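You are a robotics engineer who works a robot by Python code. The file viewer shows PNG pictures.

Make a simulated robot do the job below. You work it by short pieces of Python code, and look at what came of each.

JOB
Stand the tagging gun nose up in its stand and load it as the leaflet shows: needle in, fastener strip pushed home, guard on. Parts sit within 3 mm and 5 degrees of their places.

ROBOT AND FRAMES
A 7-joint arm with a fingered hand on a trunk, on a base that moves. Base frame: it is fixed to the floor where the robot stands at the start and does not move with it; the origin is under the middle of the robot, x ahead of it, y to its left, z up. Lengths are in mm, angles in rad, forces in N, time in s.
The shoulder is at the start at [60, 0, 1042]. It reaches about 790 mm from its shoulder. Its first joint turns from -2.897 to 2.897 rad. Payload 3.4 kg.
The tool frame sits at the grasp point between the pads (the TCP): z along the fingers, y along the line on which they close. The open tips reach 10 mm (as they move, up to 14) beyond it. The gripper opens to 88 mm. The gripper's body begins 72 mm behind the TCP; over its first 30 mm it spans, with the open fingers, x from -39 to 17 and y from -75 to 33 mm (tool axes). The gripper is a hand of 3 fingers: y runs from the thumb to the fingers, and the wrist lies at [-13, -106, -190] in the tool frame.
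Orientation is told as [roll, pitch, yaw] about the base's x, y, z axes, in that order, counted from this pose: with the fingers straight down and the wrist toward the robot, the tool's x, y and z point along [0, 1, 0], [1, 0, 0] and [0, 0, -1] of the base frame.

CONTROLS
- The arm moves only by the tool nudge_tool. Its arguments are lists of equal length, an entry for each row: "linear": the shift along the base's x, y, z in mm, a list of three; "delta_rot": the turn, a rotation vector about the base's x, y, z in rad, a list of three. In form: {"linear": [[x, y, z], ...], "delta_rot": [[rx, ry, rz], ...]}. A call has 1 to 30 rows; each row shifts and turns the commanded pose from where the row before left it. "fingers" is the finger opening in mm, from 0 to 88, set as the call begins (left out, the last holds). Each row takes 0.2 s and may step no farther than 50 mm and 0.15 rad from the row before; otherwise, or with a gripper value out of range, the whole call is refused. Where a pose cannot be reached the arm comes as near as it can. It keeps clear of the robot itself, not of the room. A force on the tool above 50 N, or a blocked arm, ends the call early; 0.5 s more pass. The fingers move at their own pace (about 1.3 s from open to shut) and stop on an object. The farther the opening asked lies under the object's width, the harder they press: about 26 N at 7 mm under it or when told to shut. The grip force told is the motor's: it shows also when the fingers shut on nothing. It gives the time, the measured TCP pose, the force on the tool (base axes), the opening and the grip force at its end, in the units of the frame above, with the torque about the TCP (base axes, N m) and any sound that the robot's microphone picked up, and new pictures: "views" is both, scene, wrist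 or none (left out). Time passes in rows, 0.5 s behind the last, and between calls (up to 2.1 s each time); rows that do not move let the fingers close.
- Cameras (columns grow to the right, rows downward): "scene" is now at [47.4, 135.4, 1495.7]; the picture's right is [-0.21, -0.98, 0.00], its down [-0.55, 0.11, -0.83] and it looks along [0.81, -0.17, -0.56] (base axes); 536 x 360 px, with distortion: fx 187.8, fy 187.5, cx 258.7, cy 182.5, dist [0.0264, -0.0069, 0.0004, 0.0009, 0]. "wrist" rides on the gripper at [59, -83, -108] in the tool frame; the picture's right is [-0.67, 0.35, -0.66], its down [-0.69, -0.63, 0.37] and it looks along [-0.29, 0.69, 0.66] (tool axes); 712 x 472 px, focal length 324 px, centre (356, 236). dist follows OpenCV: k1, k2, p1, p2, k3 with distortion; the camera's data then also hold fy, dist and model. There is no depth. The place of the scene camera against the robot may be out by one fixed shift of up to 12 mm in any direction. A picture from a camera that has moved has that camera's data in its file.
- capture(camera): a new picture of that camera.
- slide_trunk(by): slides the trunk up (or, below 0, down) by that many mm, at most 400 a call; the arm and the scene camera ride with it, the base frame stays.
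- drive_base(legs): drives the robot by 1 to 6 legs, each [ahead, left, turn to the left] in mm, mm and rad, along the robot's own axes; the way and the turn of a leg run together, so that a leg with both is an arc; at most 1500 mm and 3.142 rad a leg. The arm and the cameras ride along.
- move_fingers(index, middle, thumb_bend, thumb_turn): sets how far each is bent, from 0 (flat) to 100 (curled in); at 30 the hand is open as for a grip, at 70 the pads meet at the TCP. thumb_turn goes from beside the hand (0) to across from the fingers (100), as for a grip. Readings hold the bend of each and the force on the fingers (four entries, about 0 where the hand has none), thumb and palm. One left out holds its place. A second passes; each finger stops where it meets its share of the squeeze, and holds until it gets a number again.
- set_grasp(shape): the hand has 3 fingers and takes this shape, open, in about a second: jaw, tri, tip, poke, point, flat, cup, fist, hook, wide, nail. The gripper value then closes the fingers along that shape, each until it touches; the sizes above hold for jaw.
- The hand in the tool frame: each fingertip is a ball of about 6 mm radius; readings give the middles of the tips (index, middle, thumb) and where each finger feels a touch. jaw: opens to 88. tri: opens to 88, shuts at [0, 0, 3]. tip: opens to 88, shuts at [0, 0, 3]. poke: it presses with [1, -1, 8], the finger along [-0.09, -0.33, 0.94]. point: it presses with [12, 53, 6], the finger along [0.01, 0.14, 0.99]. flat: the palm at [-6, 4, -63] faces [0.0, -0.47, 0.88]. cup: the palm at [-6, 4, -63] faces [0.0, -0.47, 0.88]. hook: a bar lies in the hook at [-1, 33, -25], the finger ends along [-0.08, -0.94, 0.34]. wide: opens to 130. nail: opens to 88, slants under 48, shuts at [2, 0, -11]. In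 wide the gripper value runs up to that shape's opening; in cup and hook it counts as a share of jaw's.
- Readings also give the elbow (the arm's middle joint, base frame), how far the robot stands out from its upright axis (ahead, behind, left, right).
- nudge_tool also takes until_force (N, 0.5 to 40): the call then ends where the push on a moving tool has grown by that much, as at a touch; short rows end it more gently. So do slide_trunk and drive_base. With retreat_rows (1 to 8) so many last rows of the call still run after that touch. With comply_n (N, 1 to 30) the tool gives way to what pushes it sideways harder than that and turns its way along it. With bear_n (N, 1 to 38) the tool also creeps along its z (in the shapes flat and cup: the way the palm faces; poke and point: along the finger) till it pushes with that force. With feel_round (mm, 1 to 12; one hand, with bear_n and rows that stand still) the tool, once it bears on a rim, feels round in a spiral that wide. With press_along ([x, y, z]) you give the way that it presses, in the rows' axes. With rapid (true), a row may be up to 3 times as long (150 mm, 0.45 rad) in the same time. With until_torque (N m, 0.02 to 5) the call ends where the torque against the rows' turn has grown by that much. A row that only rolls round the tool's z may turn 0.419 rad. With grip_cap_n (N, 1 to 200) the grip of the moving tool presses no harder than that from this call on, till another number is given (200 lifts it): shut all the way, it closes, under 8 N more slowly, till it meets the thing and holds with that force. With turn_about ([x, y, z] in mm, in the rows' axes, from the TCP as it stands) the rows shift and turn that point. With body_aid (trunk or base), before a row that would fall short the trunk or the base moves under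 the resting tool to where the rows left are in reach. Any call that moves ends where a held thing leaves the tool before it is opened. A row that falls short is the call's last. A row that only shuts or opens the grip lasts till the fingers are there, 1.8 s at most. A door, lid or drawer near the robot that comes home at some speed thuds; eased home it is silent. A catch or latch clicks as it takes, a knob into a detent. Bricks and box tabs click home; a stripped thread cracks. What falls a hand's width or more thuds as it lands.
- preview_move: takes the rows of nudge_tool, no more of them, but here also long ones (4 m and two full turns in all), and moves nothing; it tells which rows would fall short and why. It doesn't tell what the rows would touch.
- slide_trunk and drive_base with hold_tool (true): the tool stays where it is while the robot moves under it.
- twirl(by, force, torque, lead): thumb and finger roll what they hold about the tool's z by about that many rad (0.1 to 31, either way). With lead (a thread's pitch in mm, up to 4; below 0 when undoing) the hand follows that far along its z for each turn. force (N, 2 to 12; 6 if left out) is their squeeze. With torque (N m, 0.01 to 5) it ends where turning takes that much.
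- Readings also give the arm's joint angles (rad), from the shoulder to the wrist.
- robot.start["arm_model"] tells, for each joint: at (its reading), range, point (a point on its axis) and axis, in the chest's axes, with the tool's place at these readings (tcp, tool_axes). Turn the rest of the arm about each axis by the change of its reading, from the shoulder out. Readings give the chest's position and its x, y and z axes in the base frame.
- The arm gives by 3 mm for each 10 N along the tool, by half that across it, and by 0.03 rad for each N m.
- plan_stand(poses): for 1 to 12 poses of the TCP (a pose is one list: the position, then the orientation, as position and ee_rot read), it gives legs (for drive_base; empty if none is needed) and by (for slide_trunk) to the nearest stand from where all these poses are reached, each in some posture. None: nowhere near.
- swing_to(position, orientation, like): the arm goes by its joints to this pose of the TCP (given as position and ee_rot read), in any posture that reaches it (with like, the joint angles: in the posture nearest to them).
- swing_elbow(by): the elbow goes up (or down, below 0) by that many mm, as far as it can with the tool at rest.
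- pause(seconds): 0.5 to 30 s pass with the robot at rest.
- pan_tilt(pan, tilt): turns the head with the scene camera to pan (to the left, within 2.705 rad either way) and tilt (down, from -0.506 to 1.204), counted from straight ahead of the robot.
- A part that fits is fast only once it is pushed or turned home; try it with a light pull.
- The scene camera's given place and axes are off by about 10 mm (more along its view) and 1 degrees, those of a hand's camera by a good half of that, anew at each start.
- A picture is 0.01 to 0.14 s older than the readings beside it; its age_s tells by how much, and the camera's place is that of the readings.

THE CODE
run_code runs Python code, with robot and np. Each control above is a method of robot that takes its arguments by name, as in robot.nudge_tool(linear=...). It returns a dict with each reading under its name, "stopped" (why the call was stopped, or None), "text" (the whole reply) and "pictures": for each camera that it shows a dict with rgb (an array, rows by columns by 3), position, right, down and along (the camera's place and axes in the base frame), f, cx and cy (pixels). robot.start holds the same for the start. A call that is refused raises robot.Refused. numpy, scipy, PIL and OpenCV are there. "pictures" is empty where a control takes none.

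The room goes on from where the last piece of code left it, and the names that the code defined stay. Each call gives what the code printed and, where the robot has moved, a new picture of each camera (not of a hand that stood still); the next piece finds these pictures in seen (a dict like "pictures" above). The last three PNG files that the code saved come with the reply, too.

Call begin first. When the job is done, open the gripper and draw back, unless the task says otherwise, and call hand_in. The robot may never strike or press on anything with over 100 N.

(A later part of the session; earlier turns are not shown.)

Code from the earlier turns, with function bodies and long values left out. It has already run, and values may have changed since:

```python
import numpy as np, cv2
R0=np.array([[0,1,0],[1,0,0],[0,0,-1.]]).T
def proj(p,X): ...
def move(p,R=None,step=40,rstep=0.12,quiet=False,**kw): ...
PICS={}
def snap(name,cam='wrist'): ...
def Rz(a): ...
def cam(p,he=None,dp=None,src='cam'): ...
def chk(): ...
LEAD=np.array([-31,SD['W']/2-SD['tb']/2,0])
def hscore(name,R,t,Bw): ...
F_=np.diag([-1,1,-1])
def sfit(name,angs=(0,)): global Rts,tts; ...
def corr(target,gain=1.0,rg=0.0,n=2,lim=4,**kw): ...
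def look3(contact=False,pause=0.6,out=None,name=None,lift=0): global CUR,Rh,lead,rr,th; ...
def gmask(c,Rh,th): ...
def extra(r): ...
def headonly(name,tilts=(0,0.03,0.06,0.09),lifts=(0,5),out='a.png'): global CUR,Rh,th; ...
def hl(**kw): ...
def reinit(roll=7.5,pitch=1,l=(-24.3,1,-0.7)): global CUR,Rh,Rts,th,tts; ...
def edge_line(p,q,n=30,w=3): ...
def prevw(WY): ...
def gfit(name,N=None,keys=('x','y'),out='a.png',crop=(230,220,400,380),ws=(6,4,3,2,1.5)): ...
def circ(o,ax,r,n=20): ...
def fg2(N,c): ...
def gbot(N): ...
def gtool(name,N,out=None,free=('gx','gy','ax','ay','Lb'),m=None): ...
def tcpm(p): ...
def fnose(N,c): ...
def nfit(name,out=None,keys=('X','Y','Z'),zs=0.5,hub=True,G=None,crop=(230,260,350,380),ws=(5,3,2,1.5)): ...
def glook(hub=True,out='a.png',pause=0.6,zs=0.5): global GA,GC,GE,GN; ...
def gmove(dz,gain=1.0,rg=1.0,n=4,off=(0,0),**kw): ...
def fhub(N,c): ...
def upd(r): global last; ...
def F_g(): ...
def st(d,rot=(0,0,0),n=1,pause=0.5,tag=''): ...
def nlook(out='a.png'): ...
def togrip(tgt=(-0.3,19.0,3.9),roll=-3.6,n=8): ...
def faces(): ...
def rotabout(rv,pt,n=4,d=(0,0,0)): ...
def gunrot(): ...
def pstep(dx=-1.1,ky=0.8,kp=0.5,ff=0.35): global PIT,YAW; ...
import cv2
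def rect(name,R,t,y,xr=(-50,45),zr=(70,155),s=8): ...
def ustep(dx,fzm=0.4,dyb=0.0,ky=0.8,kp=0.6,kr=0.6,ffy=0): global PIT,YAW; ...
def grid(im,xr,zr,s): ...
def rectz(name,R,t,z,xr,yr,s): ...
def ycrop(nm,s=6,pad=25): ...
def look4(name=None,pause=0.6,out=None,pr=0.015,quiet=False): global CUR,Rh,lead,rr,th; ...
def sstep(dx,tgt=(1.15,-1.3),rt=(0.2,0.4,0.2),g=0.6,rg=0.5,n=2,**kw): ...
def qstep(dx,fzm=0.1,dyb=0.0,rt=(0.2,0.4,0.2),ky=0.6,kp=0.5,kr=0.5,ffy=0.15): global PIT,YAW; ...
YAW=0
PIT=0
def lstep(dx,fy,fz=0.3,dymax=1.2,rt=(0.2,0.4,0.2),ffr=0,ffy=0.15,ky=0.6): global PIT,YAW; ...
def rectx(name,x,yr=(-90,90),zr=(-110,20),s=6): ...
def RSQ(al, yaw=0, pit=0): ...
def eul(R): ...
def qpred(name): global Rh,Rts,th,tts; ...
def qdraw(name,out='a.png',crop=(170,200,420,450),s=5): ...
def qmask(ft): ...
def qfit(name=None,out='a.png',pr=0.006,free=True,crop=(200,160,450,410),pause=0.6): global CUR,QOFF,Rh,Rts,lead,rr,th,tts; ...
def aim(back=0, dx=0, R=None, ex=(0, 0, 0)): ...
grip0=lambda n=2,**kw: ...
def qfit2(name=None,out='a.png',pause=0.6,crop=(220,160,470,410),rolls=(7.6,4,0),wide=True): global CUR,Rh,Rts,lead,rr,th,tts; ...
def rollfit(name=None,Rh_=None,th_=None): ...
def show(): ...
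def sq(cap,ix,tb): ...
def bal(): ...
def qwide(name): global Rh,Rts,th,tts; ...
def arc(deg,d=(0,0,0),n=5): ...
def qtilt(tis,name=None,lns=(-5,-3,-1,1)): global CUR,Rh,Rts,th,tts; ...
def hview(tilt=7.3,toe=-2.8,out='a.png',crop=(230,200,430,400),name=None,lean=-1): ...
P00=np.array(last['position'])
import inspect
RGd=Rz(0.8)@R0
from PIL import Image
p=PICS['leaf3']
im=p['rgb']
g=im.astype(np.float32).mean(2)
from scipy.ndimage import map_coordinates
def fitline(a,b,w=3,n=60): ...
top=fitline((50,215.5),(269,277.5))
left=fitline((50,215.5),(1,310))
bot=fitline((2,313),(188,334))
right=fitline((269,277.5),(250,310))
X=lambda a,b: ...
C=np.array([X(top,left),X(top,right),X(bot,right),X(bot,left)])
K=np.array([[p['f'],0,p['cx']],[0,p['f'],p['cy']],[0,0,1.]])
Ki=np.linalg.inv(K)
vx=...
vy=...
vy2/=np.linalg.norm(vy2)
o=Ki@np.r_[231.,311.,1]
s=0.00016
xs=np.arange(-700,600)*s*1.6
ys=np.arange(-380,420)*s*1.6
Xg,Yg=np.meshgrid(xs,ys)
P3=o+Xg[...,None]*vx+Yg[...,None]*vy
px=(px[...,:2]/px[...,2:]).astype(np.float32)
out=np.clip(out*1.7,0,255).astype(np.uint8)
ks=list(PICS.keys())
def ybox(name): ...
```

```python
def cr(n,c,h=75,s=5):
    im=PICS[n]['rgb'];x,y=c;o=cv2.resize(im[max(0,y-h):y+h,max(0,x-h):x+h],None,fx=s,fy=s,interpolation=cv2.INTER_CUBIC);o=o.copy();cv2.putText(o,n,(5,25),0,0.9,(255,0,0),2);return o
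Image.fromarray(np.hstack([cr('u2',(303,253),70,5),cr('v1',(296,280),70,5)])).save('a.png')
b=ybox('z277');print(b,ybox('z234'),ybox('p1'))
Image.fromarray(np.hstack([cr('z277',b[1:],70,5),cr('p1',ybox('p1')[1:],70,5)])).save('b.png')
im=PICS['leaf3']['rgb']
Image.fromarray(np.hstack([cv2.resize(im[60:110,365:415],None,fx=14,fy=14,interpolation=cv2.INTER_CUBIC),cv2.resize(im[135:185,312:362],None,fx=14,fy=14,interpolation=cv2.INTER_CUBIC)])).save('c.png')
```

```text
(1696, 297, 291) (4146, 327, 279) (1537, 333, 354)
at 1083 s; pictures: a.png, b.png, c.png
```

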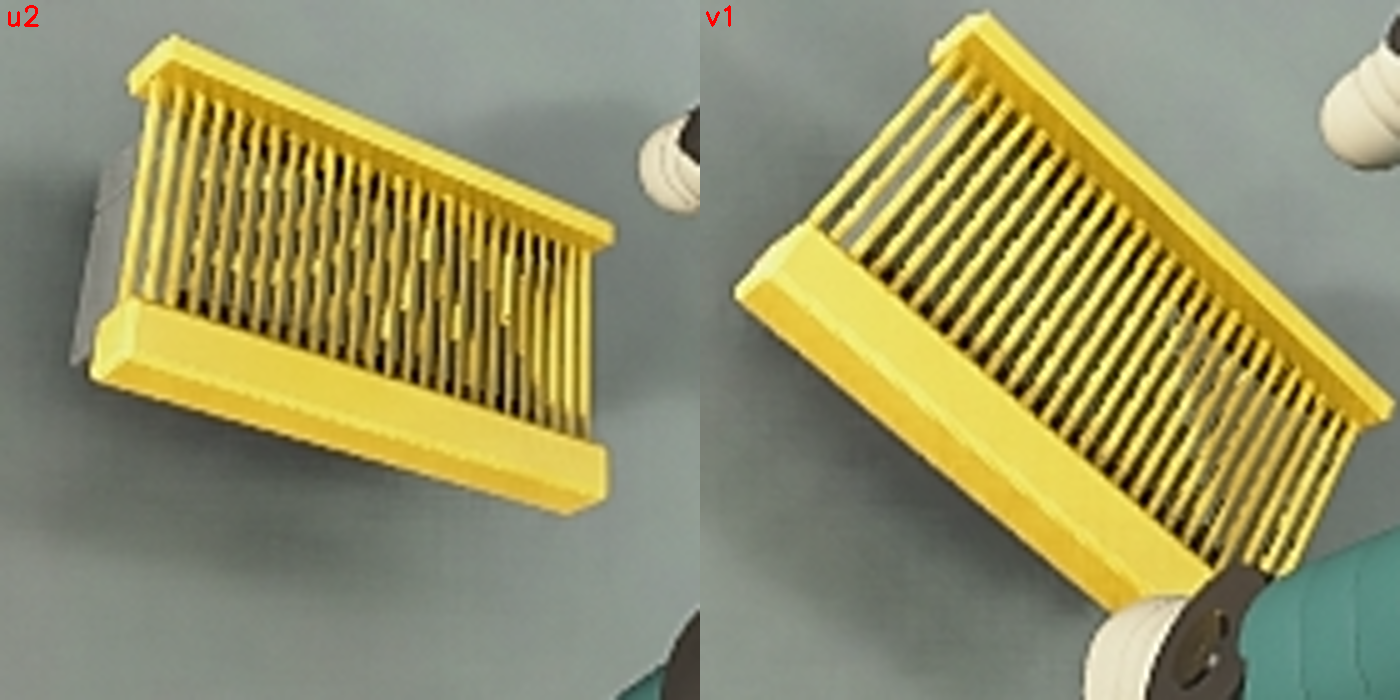

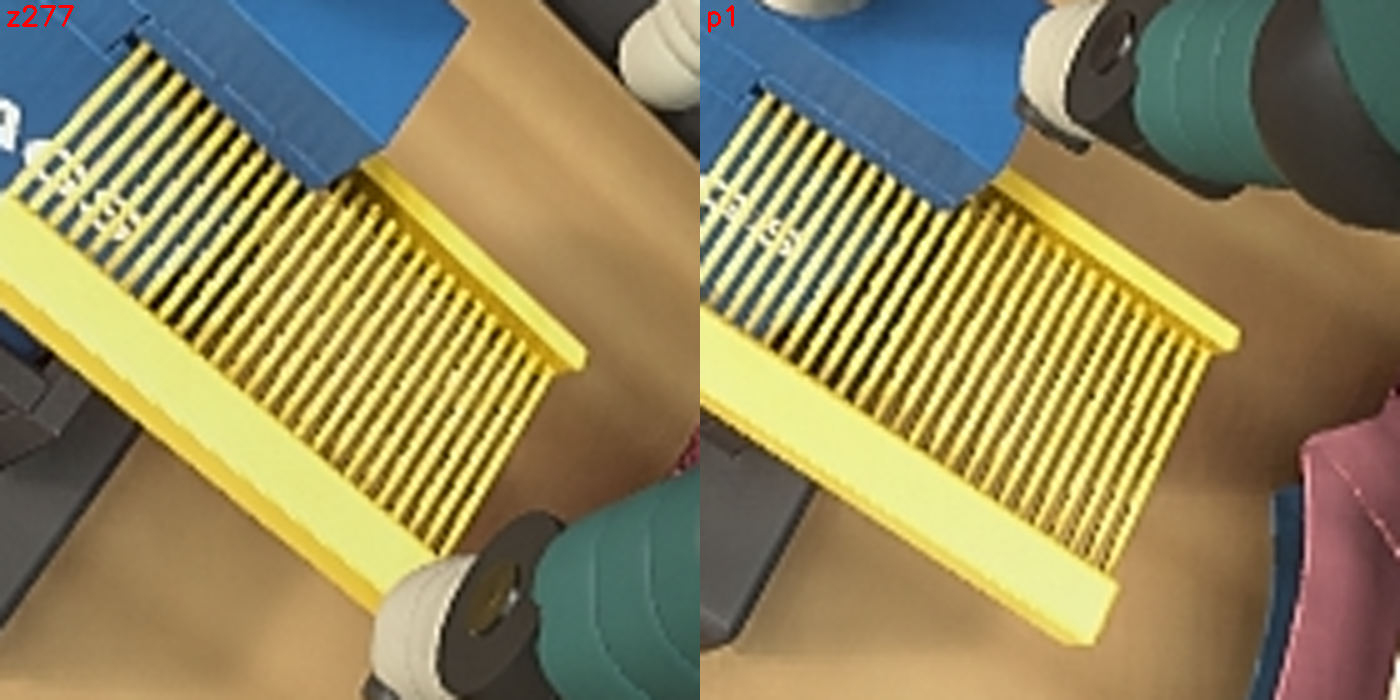

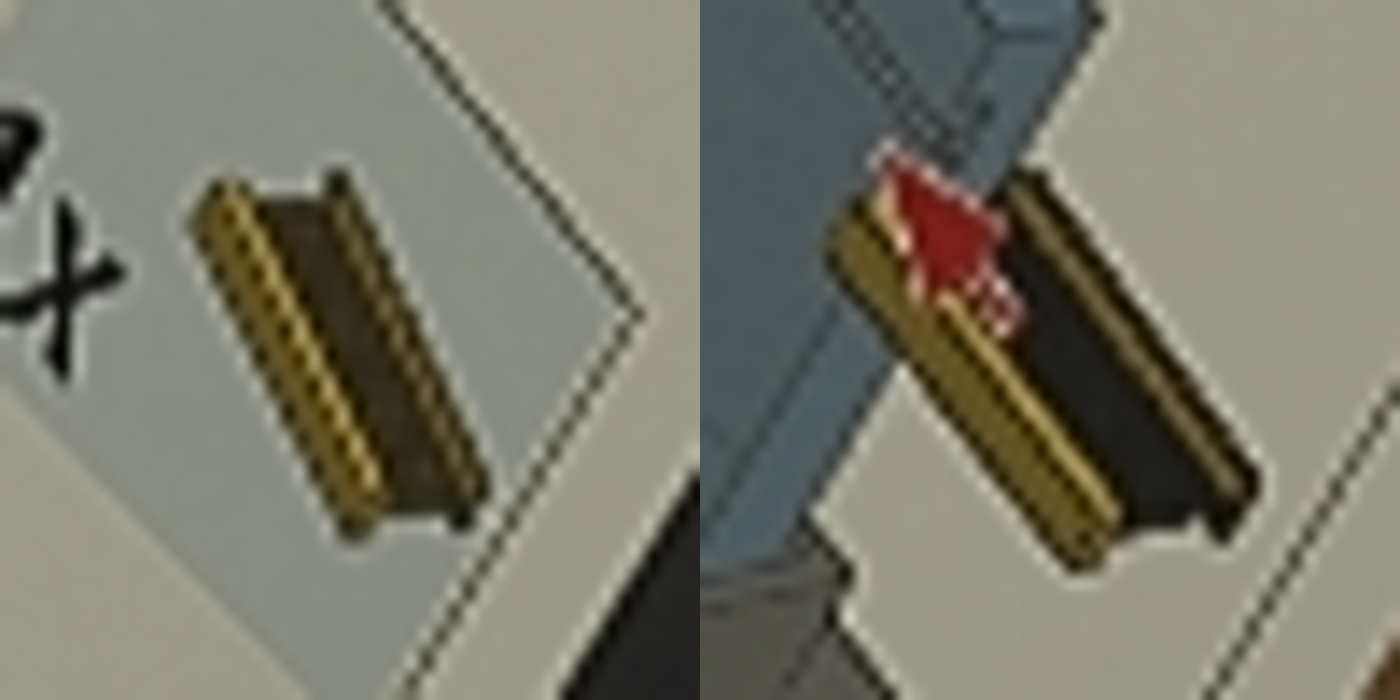

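```python
def cr2(n,c,h=14,s=12):
    im=PICS[n]['rgb'];x,y=c;o=cv2.resize(im[y-h:y+h,x-h:x+h],None,fx=s,fy=s,interpolation=cv2.INTER_CUBIC).copy();cv2.putText(o,n,(5,25),0,0.8,(255,0,0),2);return o
r1=[cr2('u2',(264,198)),cr2('v1',(279,219)),cr2('z277',(338,291)),cr2('p1',(366,351))]
r2=[cr2('u2',(351,229)),cr2('v1',(359,291)),cr2('leaf3',(258,315)),cr2('leaf2',(86,245))]
Image.fromarray(np.vstack([np.hstack(r1),np.hstack(r2)])).save('a.png')
Image.fromarray(np.vstack([np.hstack([cr(n,ybox(n)[1:],40,6)[:480,:480] for n in ('c2','c6','tri6')]),np.hstack([cr(n,ybox(n)[1:],40,6)[:480,:480] for n in ('c0','c7','u1')])])).save('b.png')
Image.fromarray(np.hstack([cr('v2',(321,262),75,4.5),cr('x0',(319,258),75,4.5)])).save('c.png')
```

```text
at 1083 s; pictures: a.png, b.png, c.png
```

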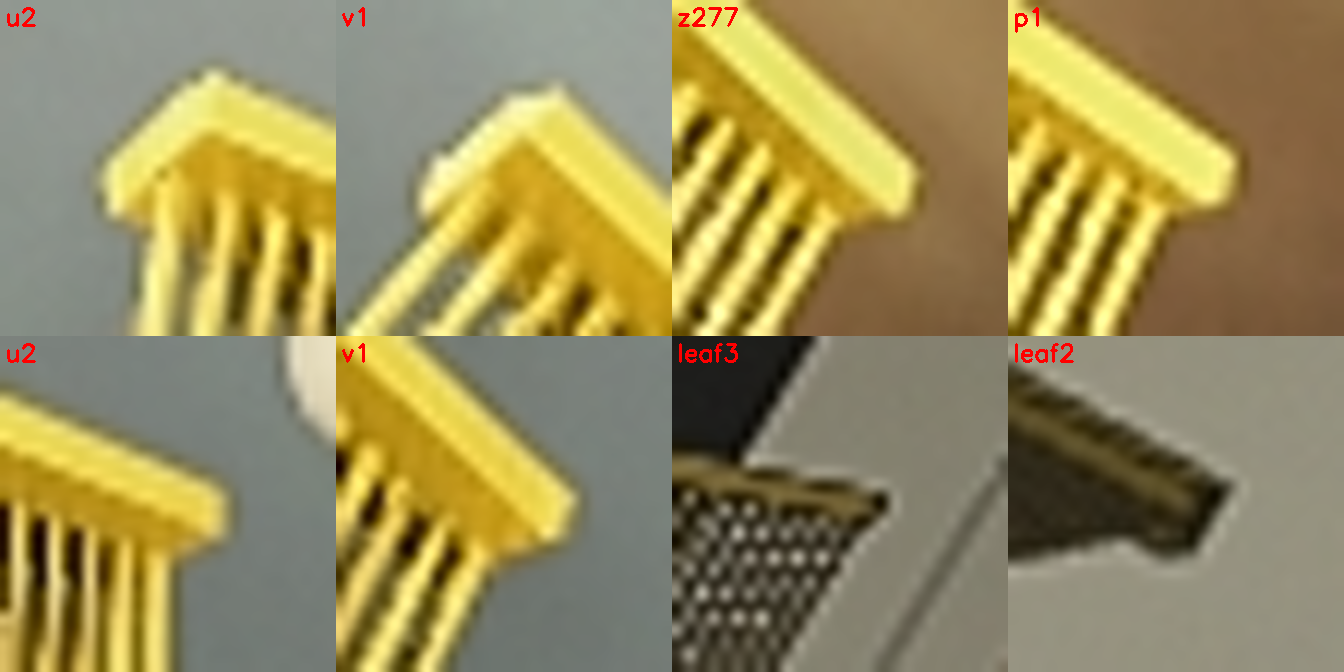

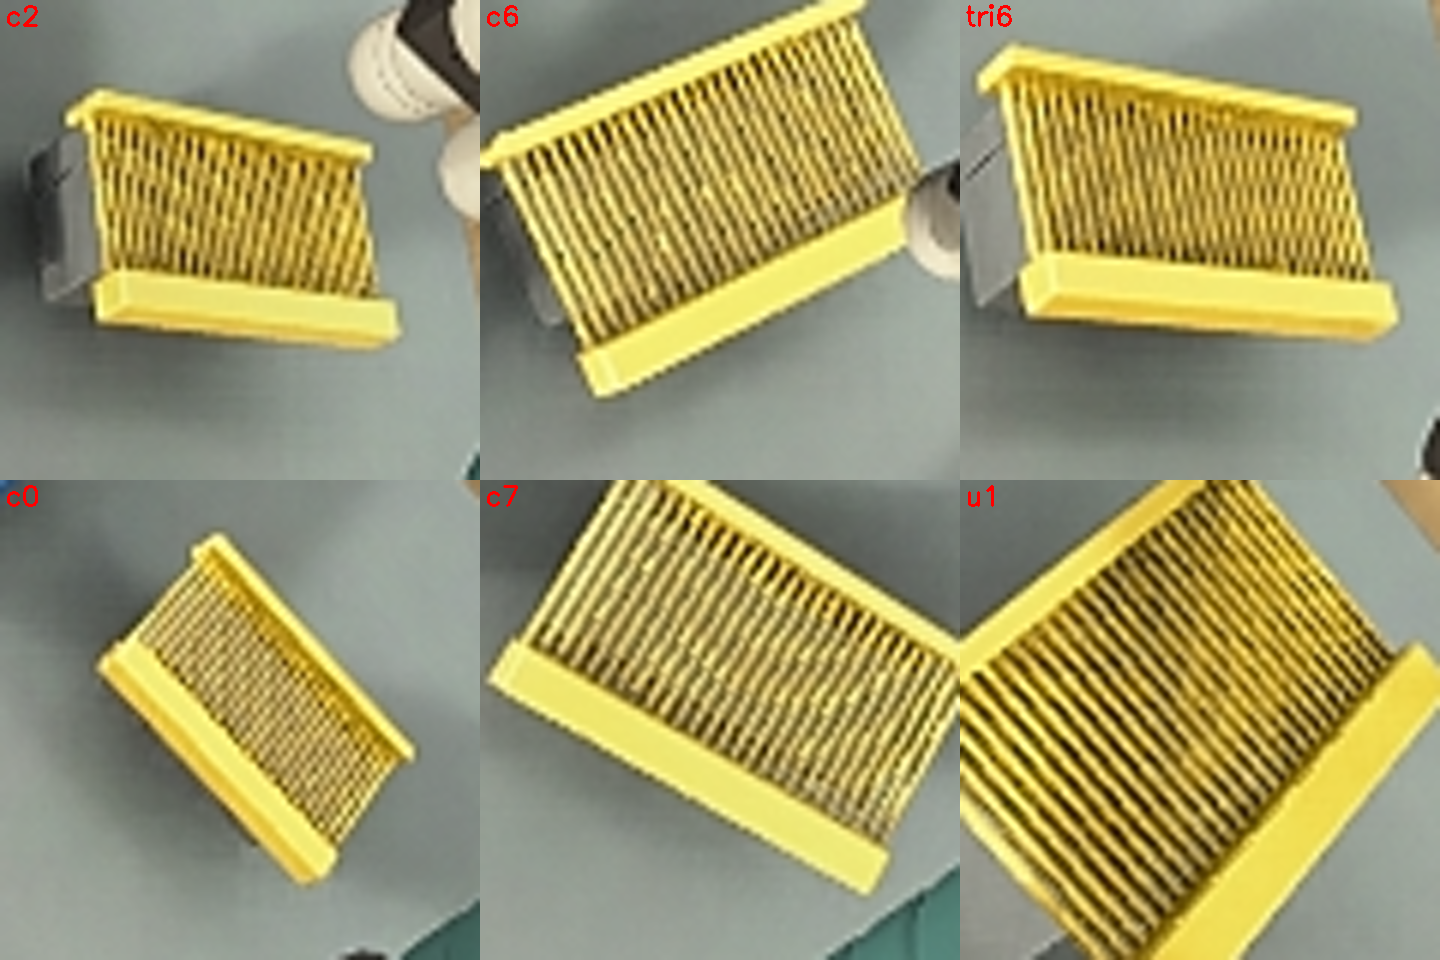

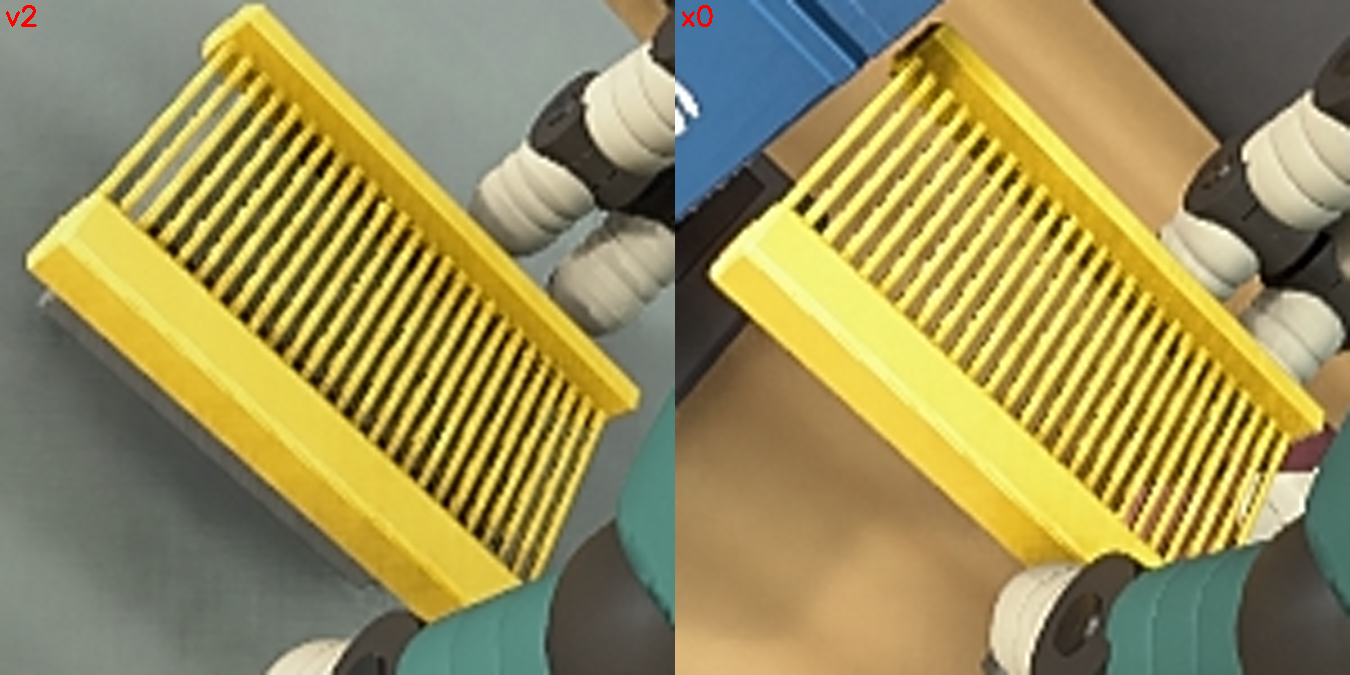

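```python
def cr3(n,h=55,s=4.3):
    im=cv2.copyMakeBorder(PICS[n]['rgb'],100,100,100,100,0);x,y=ybox(n)[1:];x+=100;y+=100
    o=cv2.resize(im[y-h:y+h,x-h:x+h],None,fx=s,fy=s,interpolation=cv2.INTER_CUBIC).copy();cv2.putText(o,n,(5,25),0,0.9,(255,0,0),2);return o
Image.fromarray(np.vstack([np.hstack([cr3(n) for n in ('c1','c3','c4')]),np.hstack([cr3(n) for n in ('c8','c9','u1')])])).save('a.png')
for n in ('c0','c1','c2','c3','c4','c5','c6','c7','c8','c9','u1','u2','v1','p1','p2','q1','r1','z277'):
    p=PICS[n];print(n,np.round(p['position']),np.round(p['tp']))
```

```text
c0 [ 356.  -41. 1157.] [ 440.  -99. 1048.]
c1 [ 435.  -58. 1058.] [ 518. -117.  950.]
c2 [ 475.   56. 1061.] [492. -46. 955.]
c3 [ 570.  104. 1059.] [519.  17. 951.]
c4 [ 674.  -85. 1046.] [ 649. -183.  938.]
c5 [573. -86. 995.] [ 621. -203.  918.]
c6 [ 576.  -40. 1071.] [534. -95. 941.]
c7 [ 560.  -72. 1085.] [ 562. -135.  952.]
c8 [ 480.  -88. 1054.] [ 567. -118.  939.]
c9 [ 385.  -42. 1011.] [496. -97. 926.]
u1 [591. -34. 958.] [ 533. -128.  860.]
u2 [492. -71. 970.] [ 526. -167.  863.]
v1 [ 483. -110.  962.] [ 559. -178.  853.]
p1 [ 633. -265. 1065.] [ 713. -309.  948.]
p2 [ 635. -262. 1045.] [ 713. -305.  926.]
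q1 [ 646. -218. 1071.] [ 664. -303.  952.]
r1 [ 671. -156. 1088.] [ 679. -252.  976.]
z277 [ 612. -264. 1040.] [ 694. -334.  935.]
at 1083 s; pictures: a.png
```

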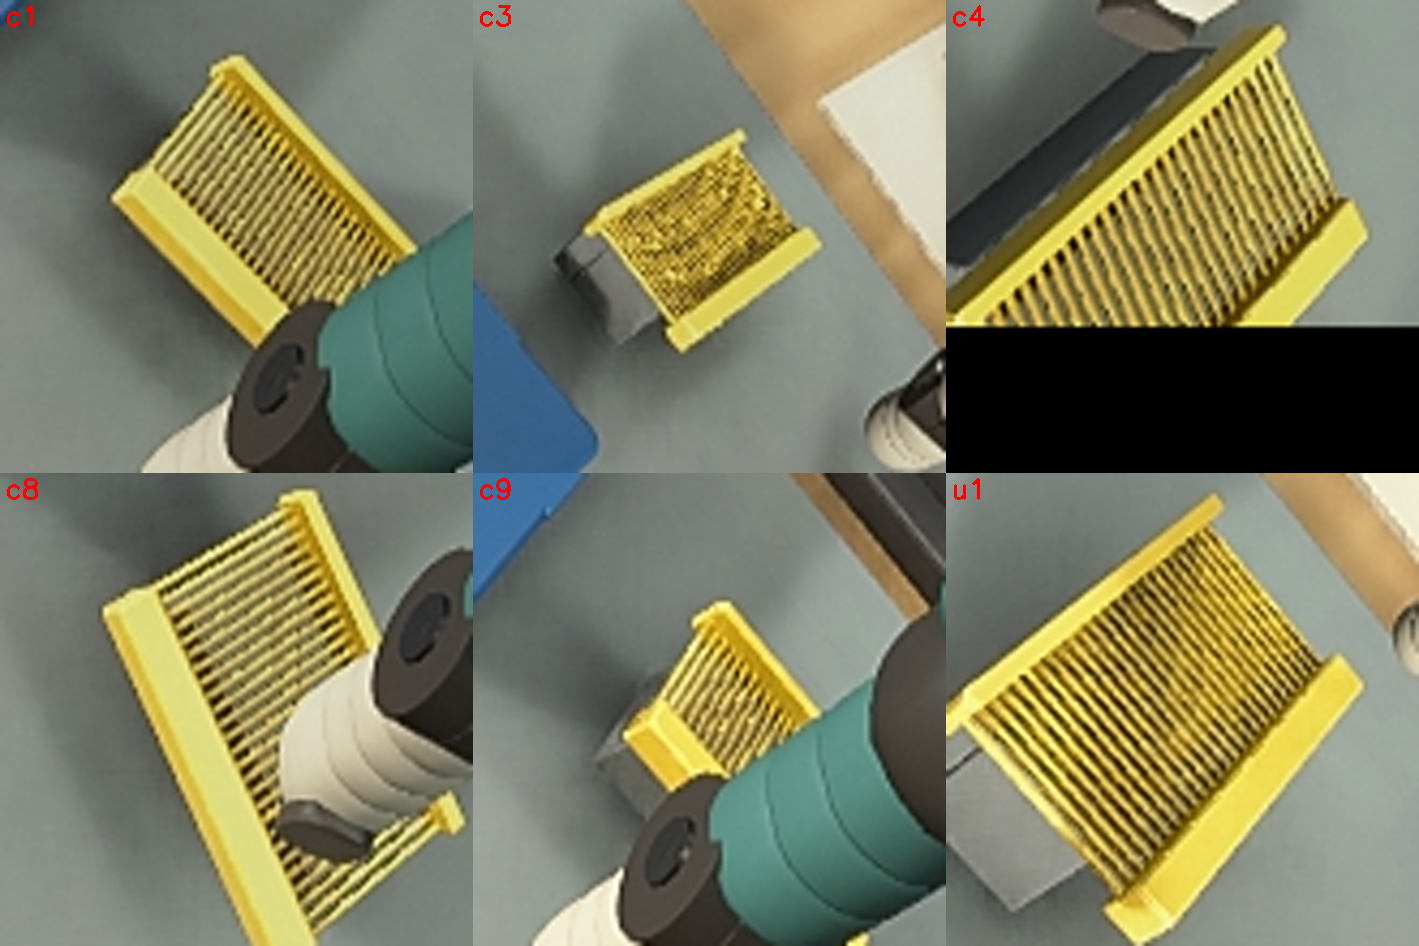

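```python
r=move(np.array([490.7,79.9,915.]),RGd,step=15)
W=[((570,-20,990),0.5),((680,-200,1015),0.2),((700,-330,1015),0.4),((715,-385,1000),0.7),((715,-385,965),0.8)]
prevw(W)
```

```text
t 1084.4 pos [492.2, 80.4, 913.6] rot [0.004, 0.003, 0.803] F [-0.6, 0.1, -1.0] M [-0.03, 0.03, -0.02] w 40.2 g 0.2 stop None
t [570. -20. 990.] q [-0.83  0.19 -0.64  2.14 -2.24 -0.34  2.09] err 0.0 elbow [ 227. -114. 1357.] wrist [ 483.  -82. 1180.] leaflet clearance (np.float64(238.0), np.float64(232.0), np.float64(284.0))
t [ 680. -200. 1015.] q [-0.37  0.51 -0.7   1.67 -2.14 -0.65  2.08] err 0.0 elbow [ 310. -122. 1319.] wrist [ 579. -233. 1205.] leaflet clearance (np.float64(162.0), np.float64(143.0), np.float64(154.0))
t [ 700. -330. 1015.] q [ 0.11  0.79 -0.6   1.2  -2.04 -1.05  1.77] err 0.0 elbow [ 364. -198. 1268.] wrist [ 607. -383. 1205.] leaflet clearance (np.float64(161.0), np.float64(157.0), np.float64(100.0))
t [ 715. -385. 1000.] q [ 0.5   1.31 -0.57  0.24 -1.96 -1.47  1.8 ] err 1.2 elbow [ 380. -296. 1144.] wrist [ 641. -462. 1190.] leaflet clearance (np.float64(104.0), np.float64(179.0), np.float64(110.0))
t [ 715. -385.  965.] q [ 0.49  1.39 -0.72  0.24 -1.8  -1.48  1.67] err 6.4 elbow [ 382. -297. 1128.] wrist [ 644. -466. 1154.] leaflet clearance (np.float64(79.0), np.float64(165.0), np.float64(99.0))
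would fall short: row 5 (row 5: the arm is stretched; short by 34.0 mm and 0.105 rad; no clear posture reaches the last pose from here; it does with the base 100.0 mm ahead and 0.0 to the left; it does with the tool turned by [-0.175, -0.192, 0.0] rad about the base axes; with body_aid the robot looks for a place from which the rows are in reach)
fingertips at the last pose, as now bent (base frame): [[727.0, -364.0, 964.0], [737.0, -374.0, 964.0], [695.0, -407.0, 964.0]]
at 1084 s; pictures: scene, wrist
```

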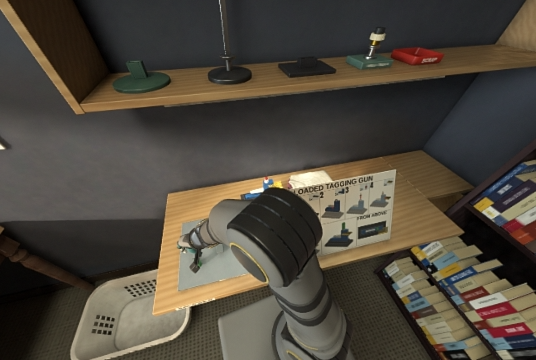

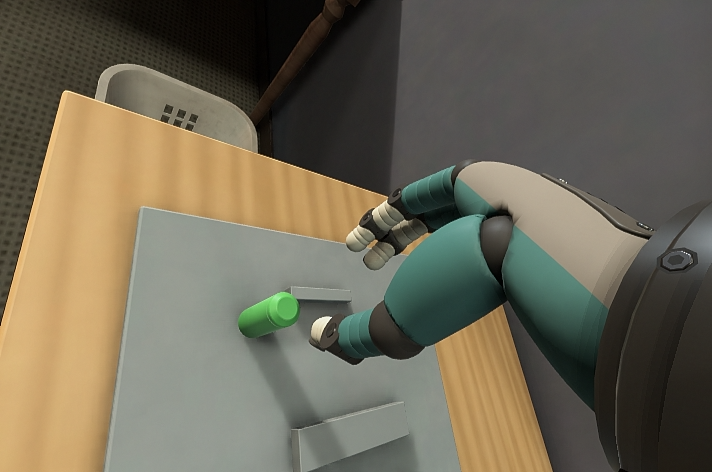

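```python
W=[((570,-20,990),0.5),((680,-200,1015),0.0),((695,-330,1015),-0.1),((700,-420,1000),-0.1),((700,-425,960),-0.1),((700,-425,935),-0.1)]
prevw(W)
```

```text
t [570. -20. 990.] q [-0.83  0.19 -0.64  2.14 -2.24 -0.34  2.09] err 0.0 elbow [ 227. -114. 1357.] wrist [ 483.  -82. 1180.] leaflet clearance (np.float64(238.0), np.float64(232.0), np.float64(284.0))
t [ 680. -200. 1015.] q [-0.51  0.52 -0.81  1.71 -2.23 -0.55  2.36] err 0.0 elbow [ 304. -105. 1320.] wrist [ 574. -213. 1205.] leaflet clearance (np.float64(168.0), np.float64(146.0), np.float64(173.0))
t [ 695. -330. 1015.] q [-0.14  0.68 -0.76  1.46 -2.11 -0.71  2.22] err 0.0 elbow [ 347. -154. 1292.] wrist [ 588. -332. 1205.] leaflet clearance (np.float64(158.0), np.float64(142.0), np.float64(115.0))
t [ 700. -420. 1000.] q [ 0.15  0.87 -0.7   1.17 -2.04 -0.84  2.13] err 0.0 elbow [ 372. -210. 1253.] wrist [ 593. -422. 1190.] leaflet clearance (np.float64(145.0), np.float64(144.0), np.float64(116.0))
t [ 700. -425.  960.] q [ 0.18  0.93 -0.65  1.19 -1.98 -0.78  2.05] err 0.0 elbow [ 379. -217. 1239.] wrist [ 593. -427. 1150.] leaflet clearance (np.float64(112.0), np.float64(121.0), np.float64(108.0))
t [ 700. -425.  935.] q [ 0.2   0.97 -0.62  1.2  -1.94 -0.74  2.  ] err 0.0 elbow [ 383. -221. 1230.] wrist [ 593. -427. 1125.] leaflet clearance (np.float64(92.0), np.float64(106.0), np.float64(109.0))
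every row is in reach
fingertips at the last pose, as now bent (base frame): [[725.0, -423.0, 934.0], [724.0, -437.0, 934.0], [672.0, -425.0, 934.0]]
at 1084 s; pictures: scene, wrist
```

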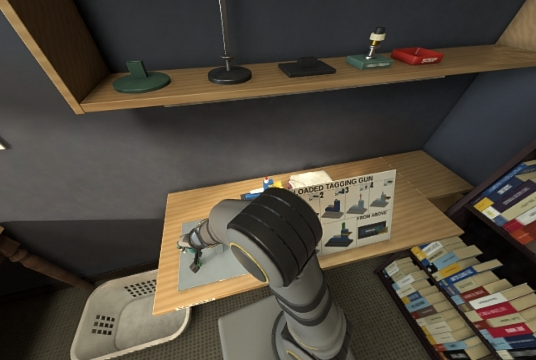

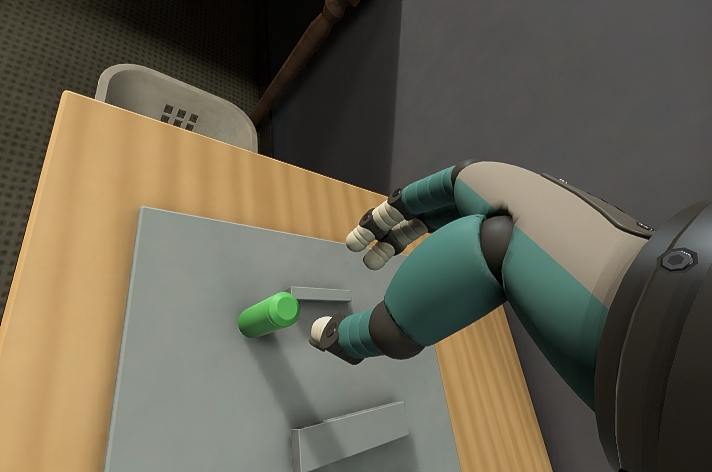

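```python
for w,y in W[:5]:
    r=move(np.array(w,float),Rz(y)@R0,step=25,rstep=0.06);chk()
    if r['stopped']: break
upd(robot.pause(seconds=0.6));snap('e10');print(ybox('e10'))
Image.fromarray(cr3('e10',70,8)).save('a.png')
```

```text
t 1086.4 pos [568.7, -20.4, 992.0] rot [-0.005, -0.007, 0.498] F [0.0, -0.5, -0.6] M [-0.01, 0.01, 0.0] w 40.2 g 0.1 stop None
q [-0.639, 0.161, -0.431, 2.142, -2.32, -0.307, 2.15] elbow [225.2, -126.3, 1358.5] clear (np.float64(238.0), np.float64(232.0), np.float64(284.0))
t 1088.8 pos [681.1, -200.4, 1016.3] rot [0.004, 0.002, 0.004] F [-0.8, -0.4, 0.4] M [-0.03, 0.01, -0.04] w 40.2 g 0.1 stop None
q [-0.421, 0.496, -0.695, 1.695, -2.313, -0.525, 2.403] elbow [300.9, -117.4, 1326.7] clear (np.float64(168.0), np.float64(148.0), np.float64(173.0))
t 1090.6 pos [695.0, -332.1, 1013.8] rot [0.002, 0.001, -0.1] F [-0.9, 0.3, -0.2] M [0.01, -0.02, -0.01] w 40.2 g 0.0 stop None
q [-0.065, 0.658, -0.644, 1.45, -2.203, -0.667, 2.262] elbow [343.0, -165.1, 1296.5] clear (np.float64(157.0), np.float64(142.0), np.float64(115.0))
t 1091.9 pos [699.2, -419.7, 998.1] rot [0.002, 0.003, -0.1] F [-0.7, -0.3, 0.1] M [-0.01, 0.0, -0.01] w 40.2 g 0.0 stop None
q [0.19, 0.85, -0.613, 1.18, -2.11, -0.806, 2.152] elbow [368.9, -220.2, 1256.6] clear (np.float64(144.0), np.float64(143.0), np.float64(115.0))
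t 1092.8 pos [701.3, -425.1, 961.7] rot [-0.008, -0.006, -0.099] F [-0.4, 0.0, -1.0] M [0.01, 0.01, -0.01] w 40.2 g 0.0 stop None
q [0.236, 0.89, -0.531, 1.203, -2.089, -0.717, 2.082] elbow [368.1, -225.9, 1248.0] clear (np.float64(115.0), np.float64(123.0), np.float64(109.0))
(1414, 108, 207)
at 1093 s; pictures: scene, wrist, a.png
```

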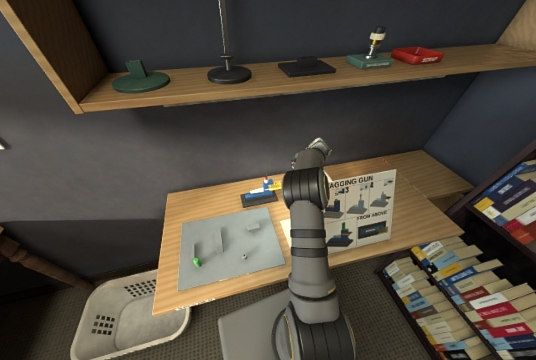

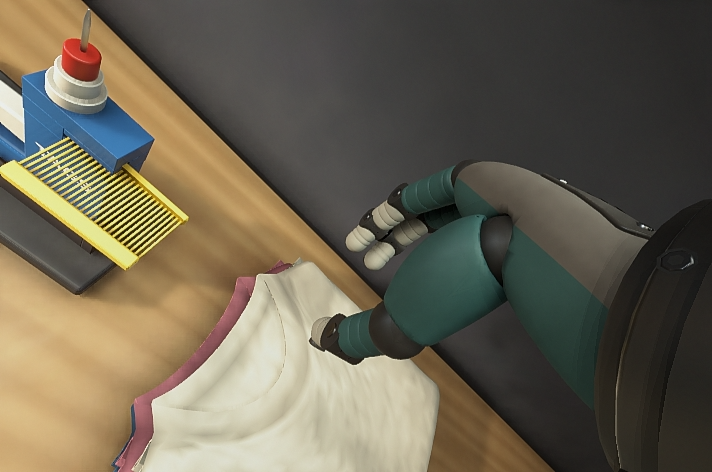

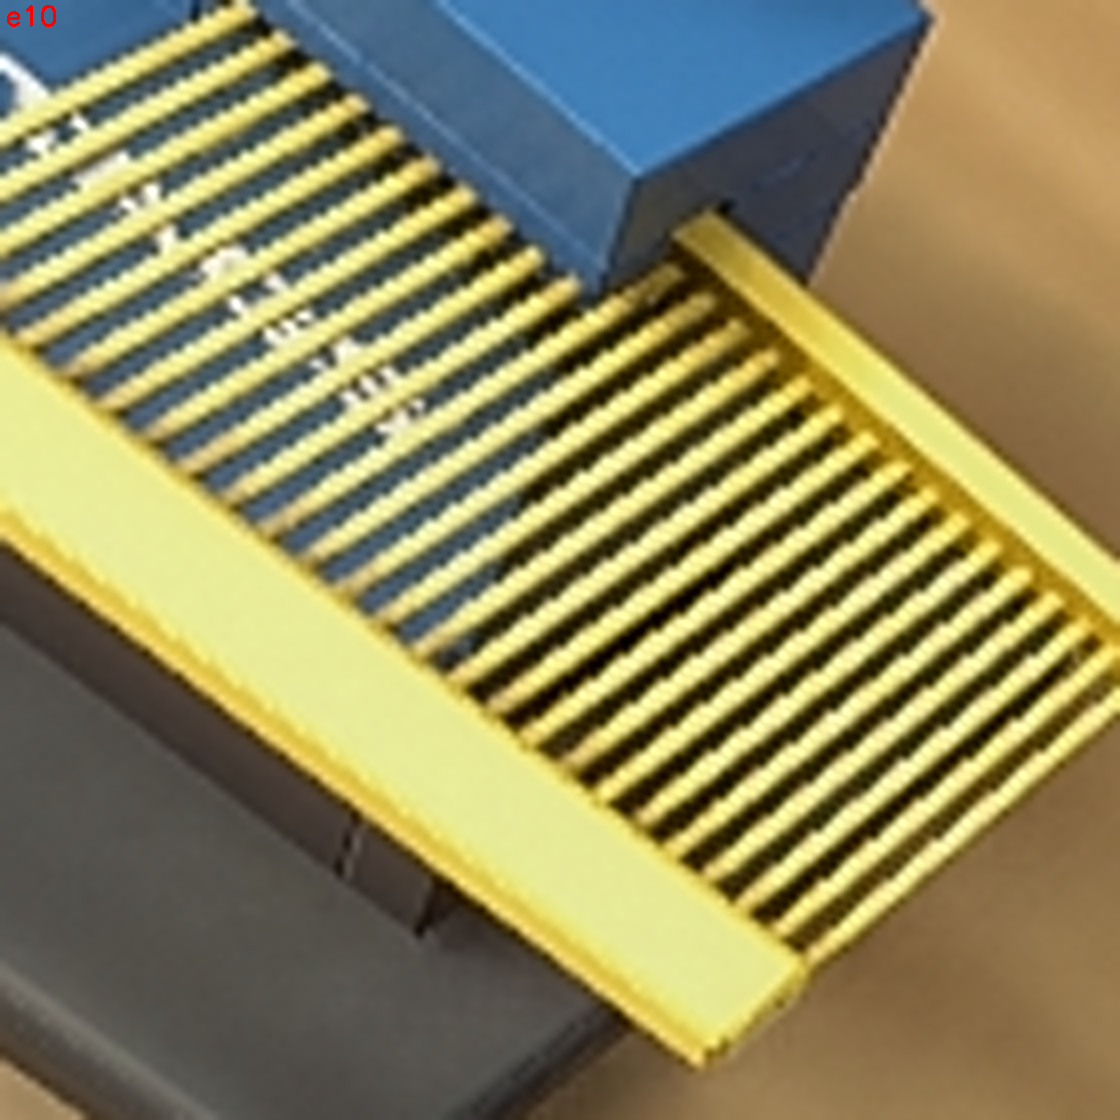

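```python
r=move(np.array([700,-428,925.]),Rz(-0.1)@R0,step=15,until_force=3);chk()
upd(robot.pause(seconds=0.6));p=snap('e11')
px=proj(cam(p),np.array([[706,-351,901.]]))[0];print(px)
Image.fromarray(np.hstack([cr2('e10',(180,217),22,16),cr2('e11',tuple(np.round(px).astype(int)),22,16)])).save('a.png')
```

```text
t 1095.4 pos [698.3, -426.4, 927.4] rot [0.0, 0.002, -0.109] F [0.0, -0.7, 0.1] M [-0.01, -0.04, -0.01] w 40.2 g 0.1 stop None
q [0.264, 0.953, -0.494, 1.203, -2.037, -0.672, 2.026] elbow [379.2, -230.3, 1232.2] clear (np.float64(87.0), np.float64(102.0), np.float64(113.0))
[207.49 193.96]
at 1096 s; pictures: scene, wrist, a.png
```

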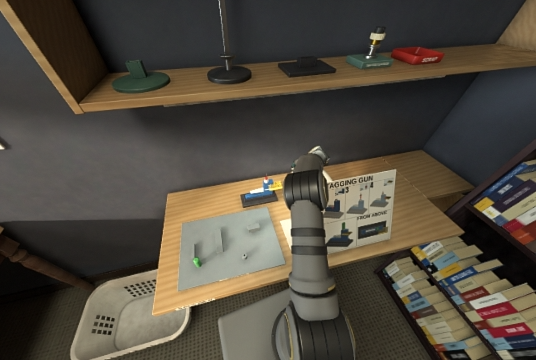

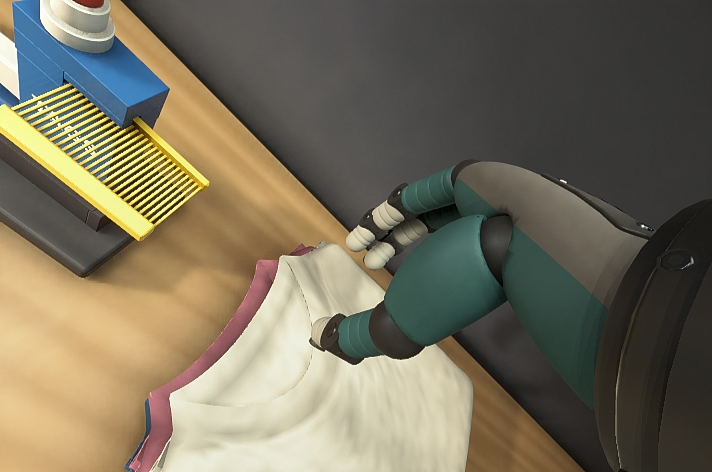

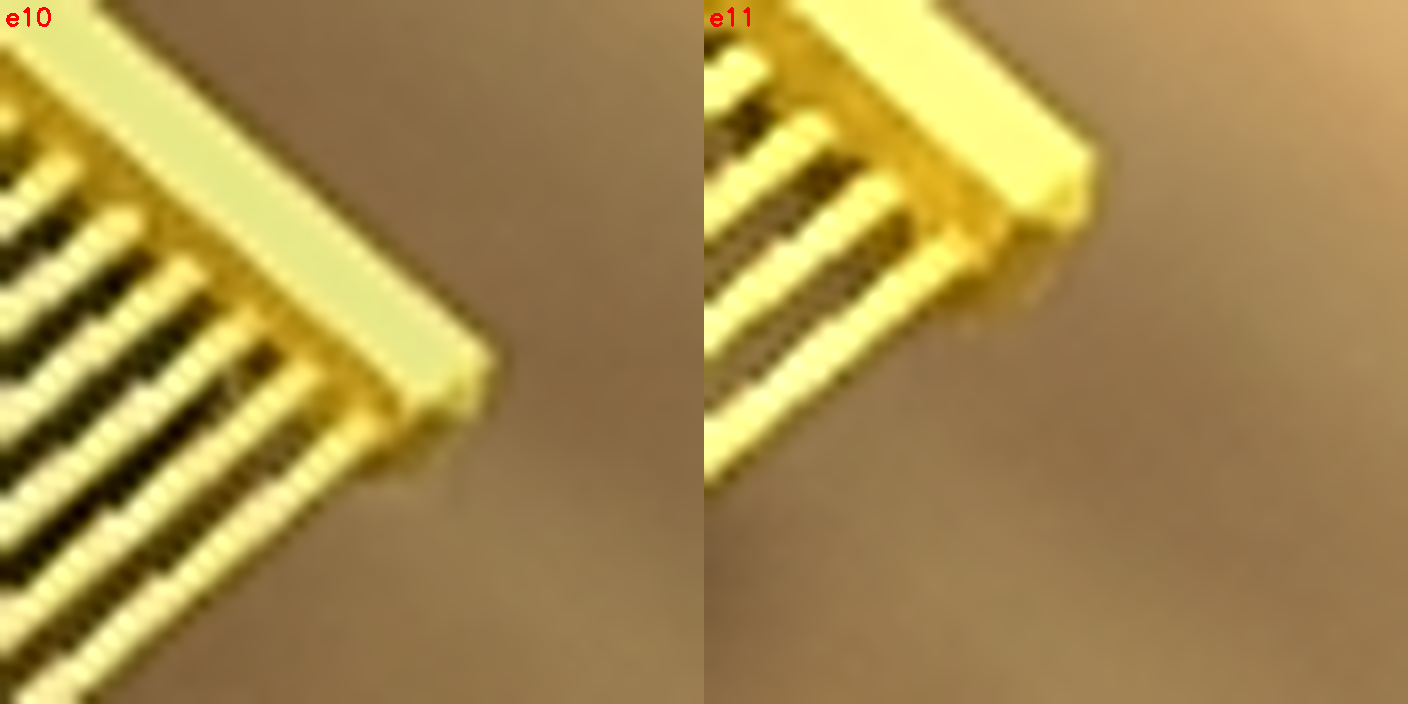

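```python
r=move(np.array([700,-425,975.]),Rz(-0.1)@R0,step=15);chk()
print(F_,YAW,PIT,P00)
```

```text
t 1097.3 pos [700.3, -423.3, 974.9] rot [0.001, 0.002, -0.1] F [0.1, -0.6, -0.1] M [0.0, -0.01, 0.03] w 40.2 g 0.1 stop None
q [0.223, 0.883, -0.565, 1.18, -2.098, -0.764, 2.117] elbow [368.6, -220.6, 1250.7] clear (np.float64(126.0), np.float64(132.0), np.float64(112.0))
[[-1  0  0]
 [ 0  1  0]
 [ 0  0 -1]] -0.510588145964636 -1.6700299250634514 [ 727.2 -194.5  856.1]
at 1097 s; pictures: scene, wrist
```

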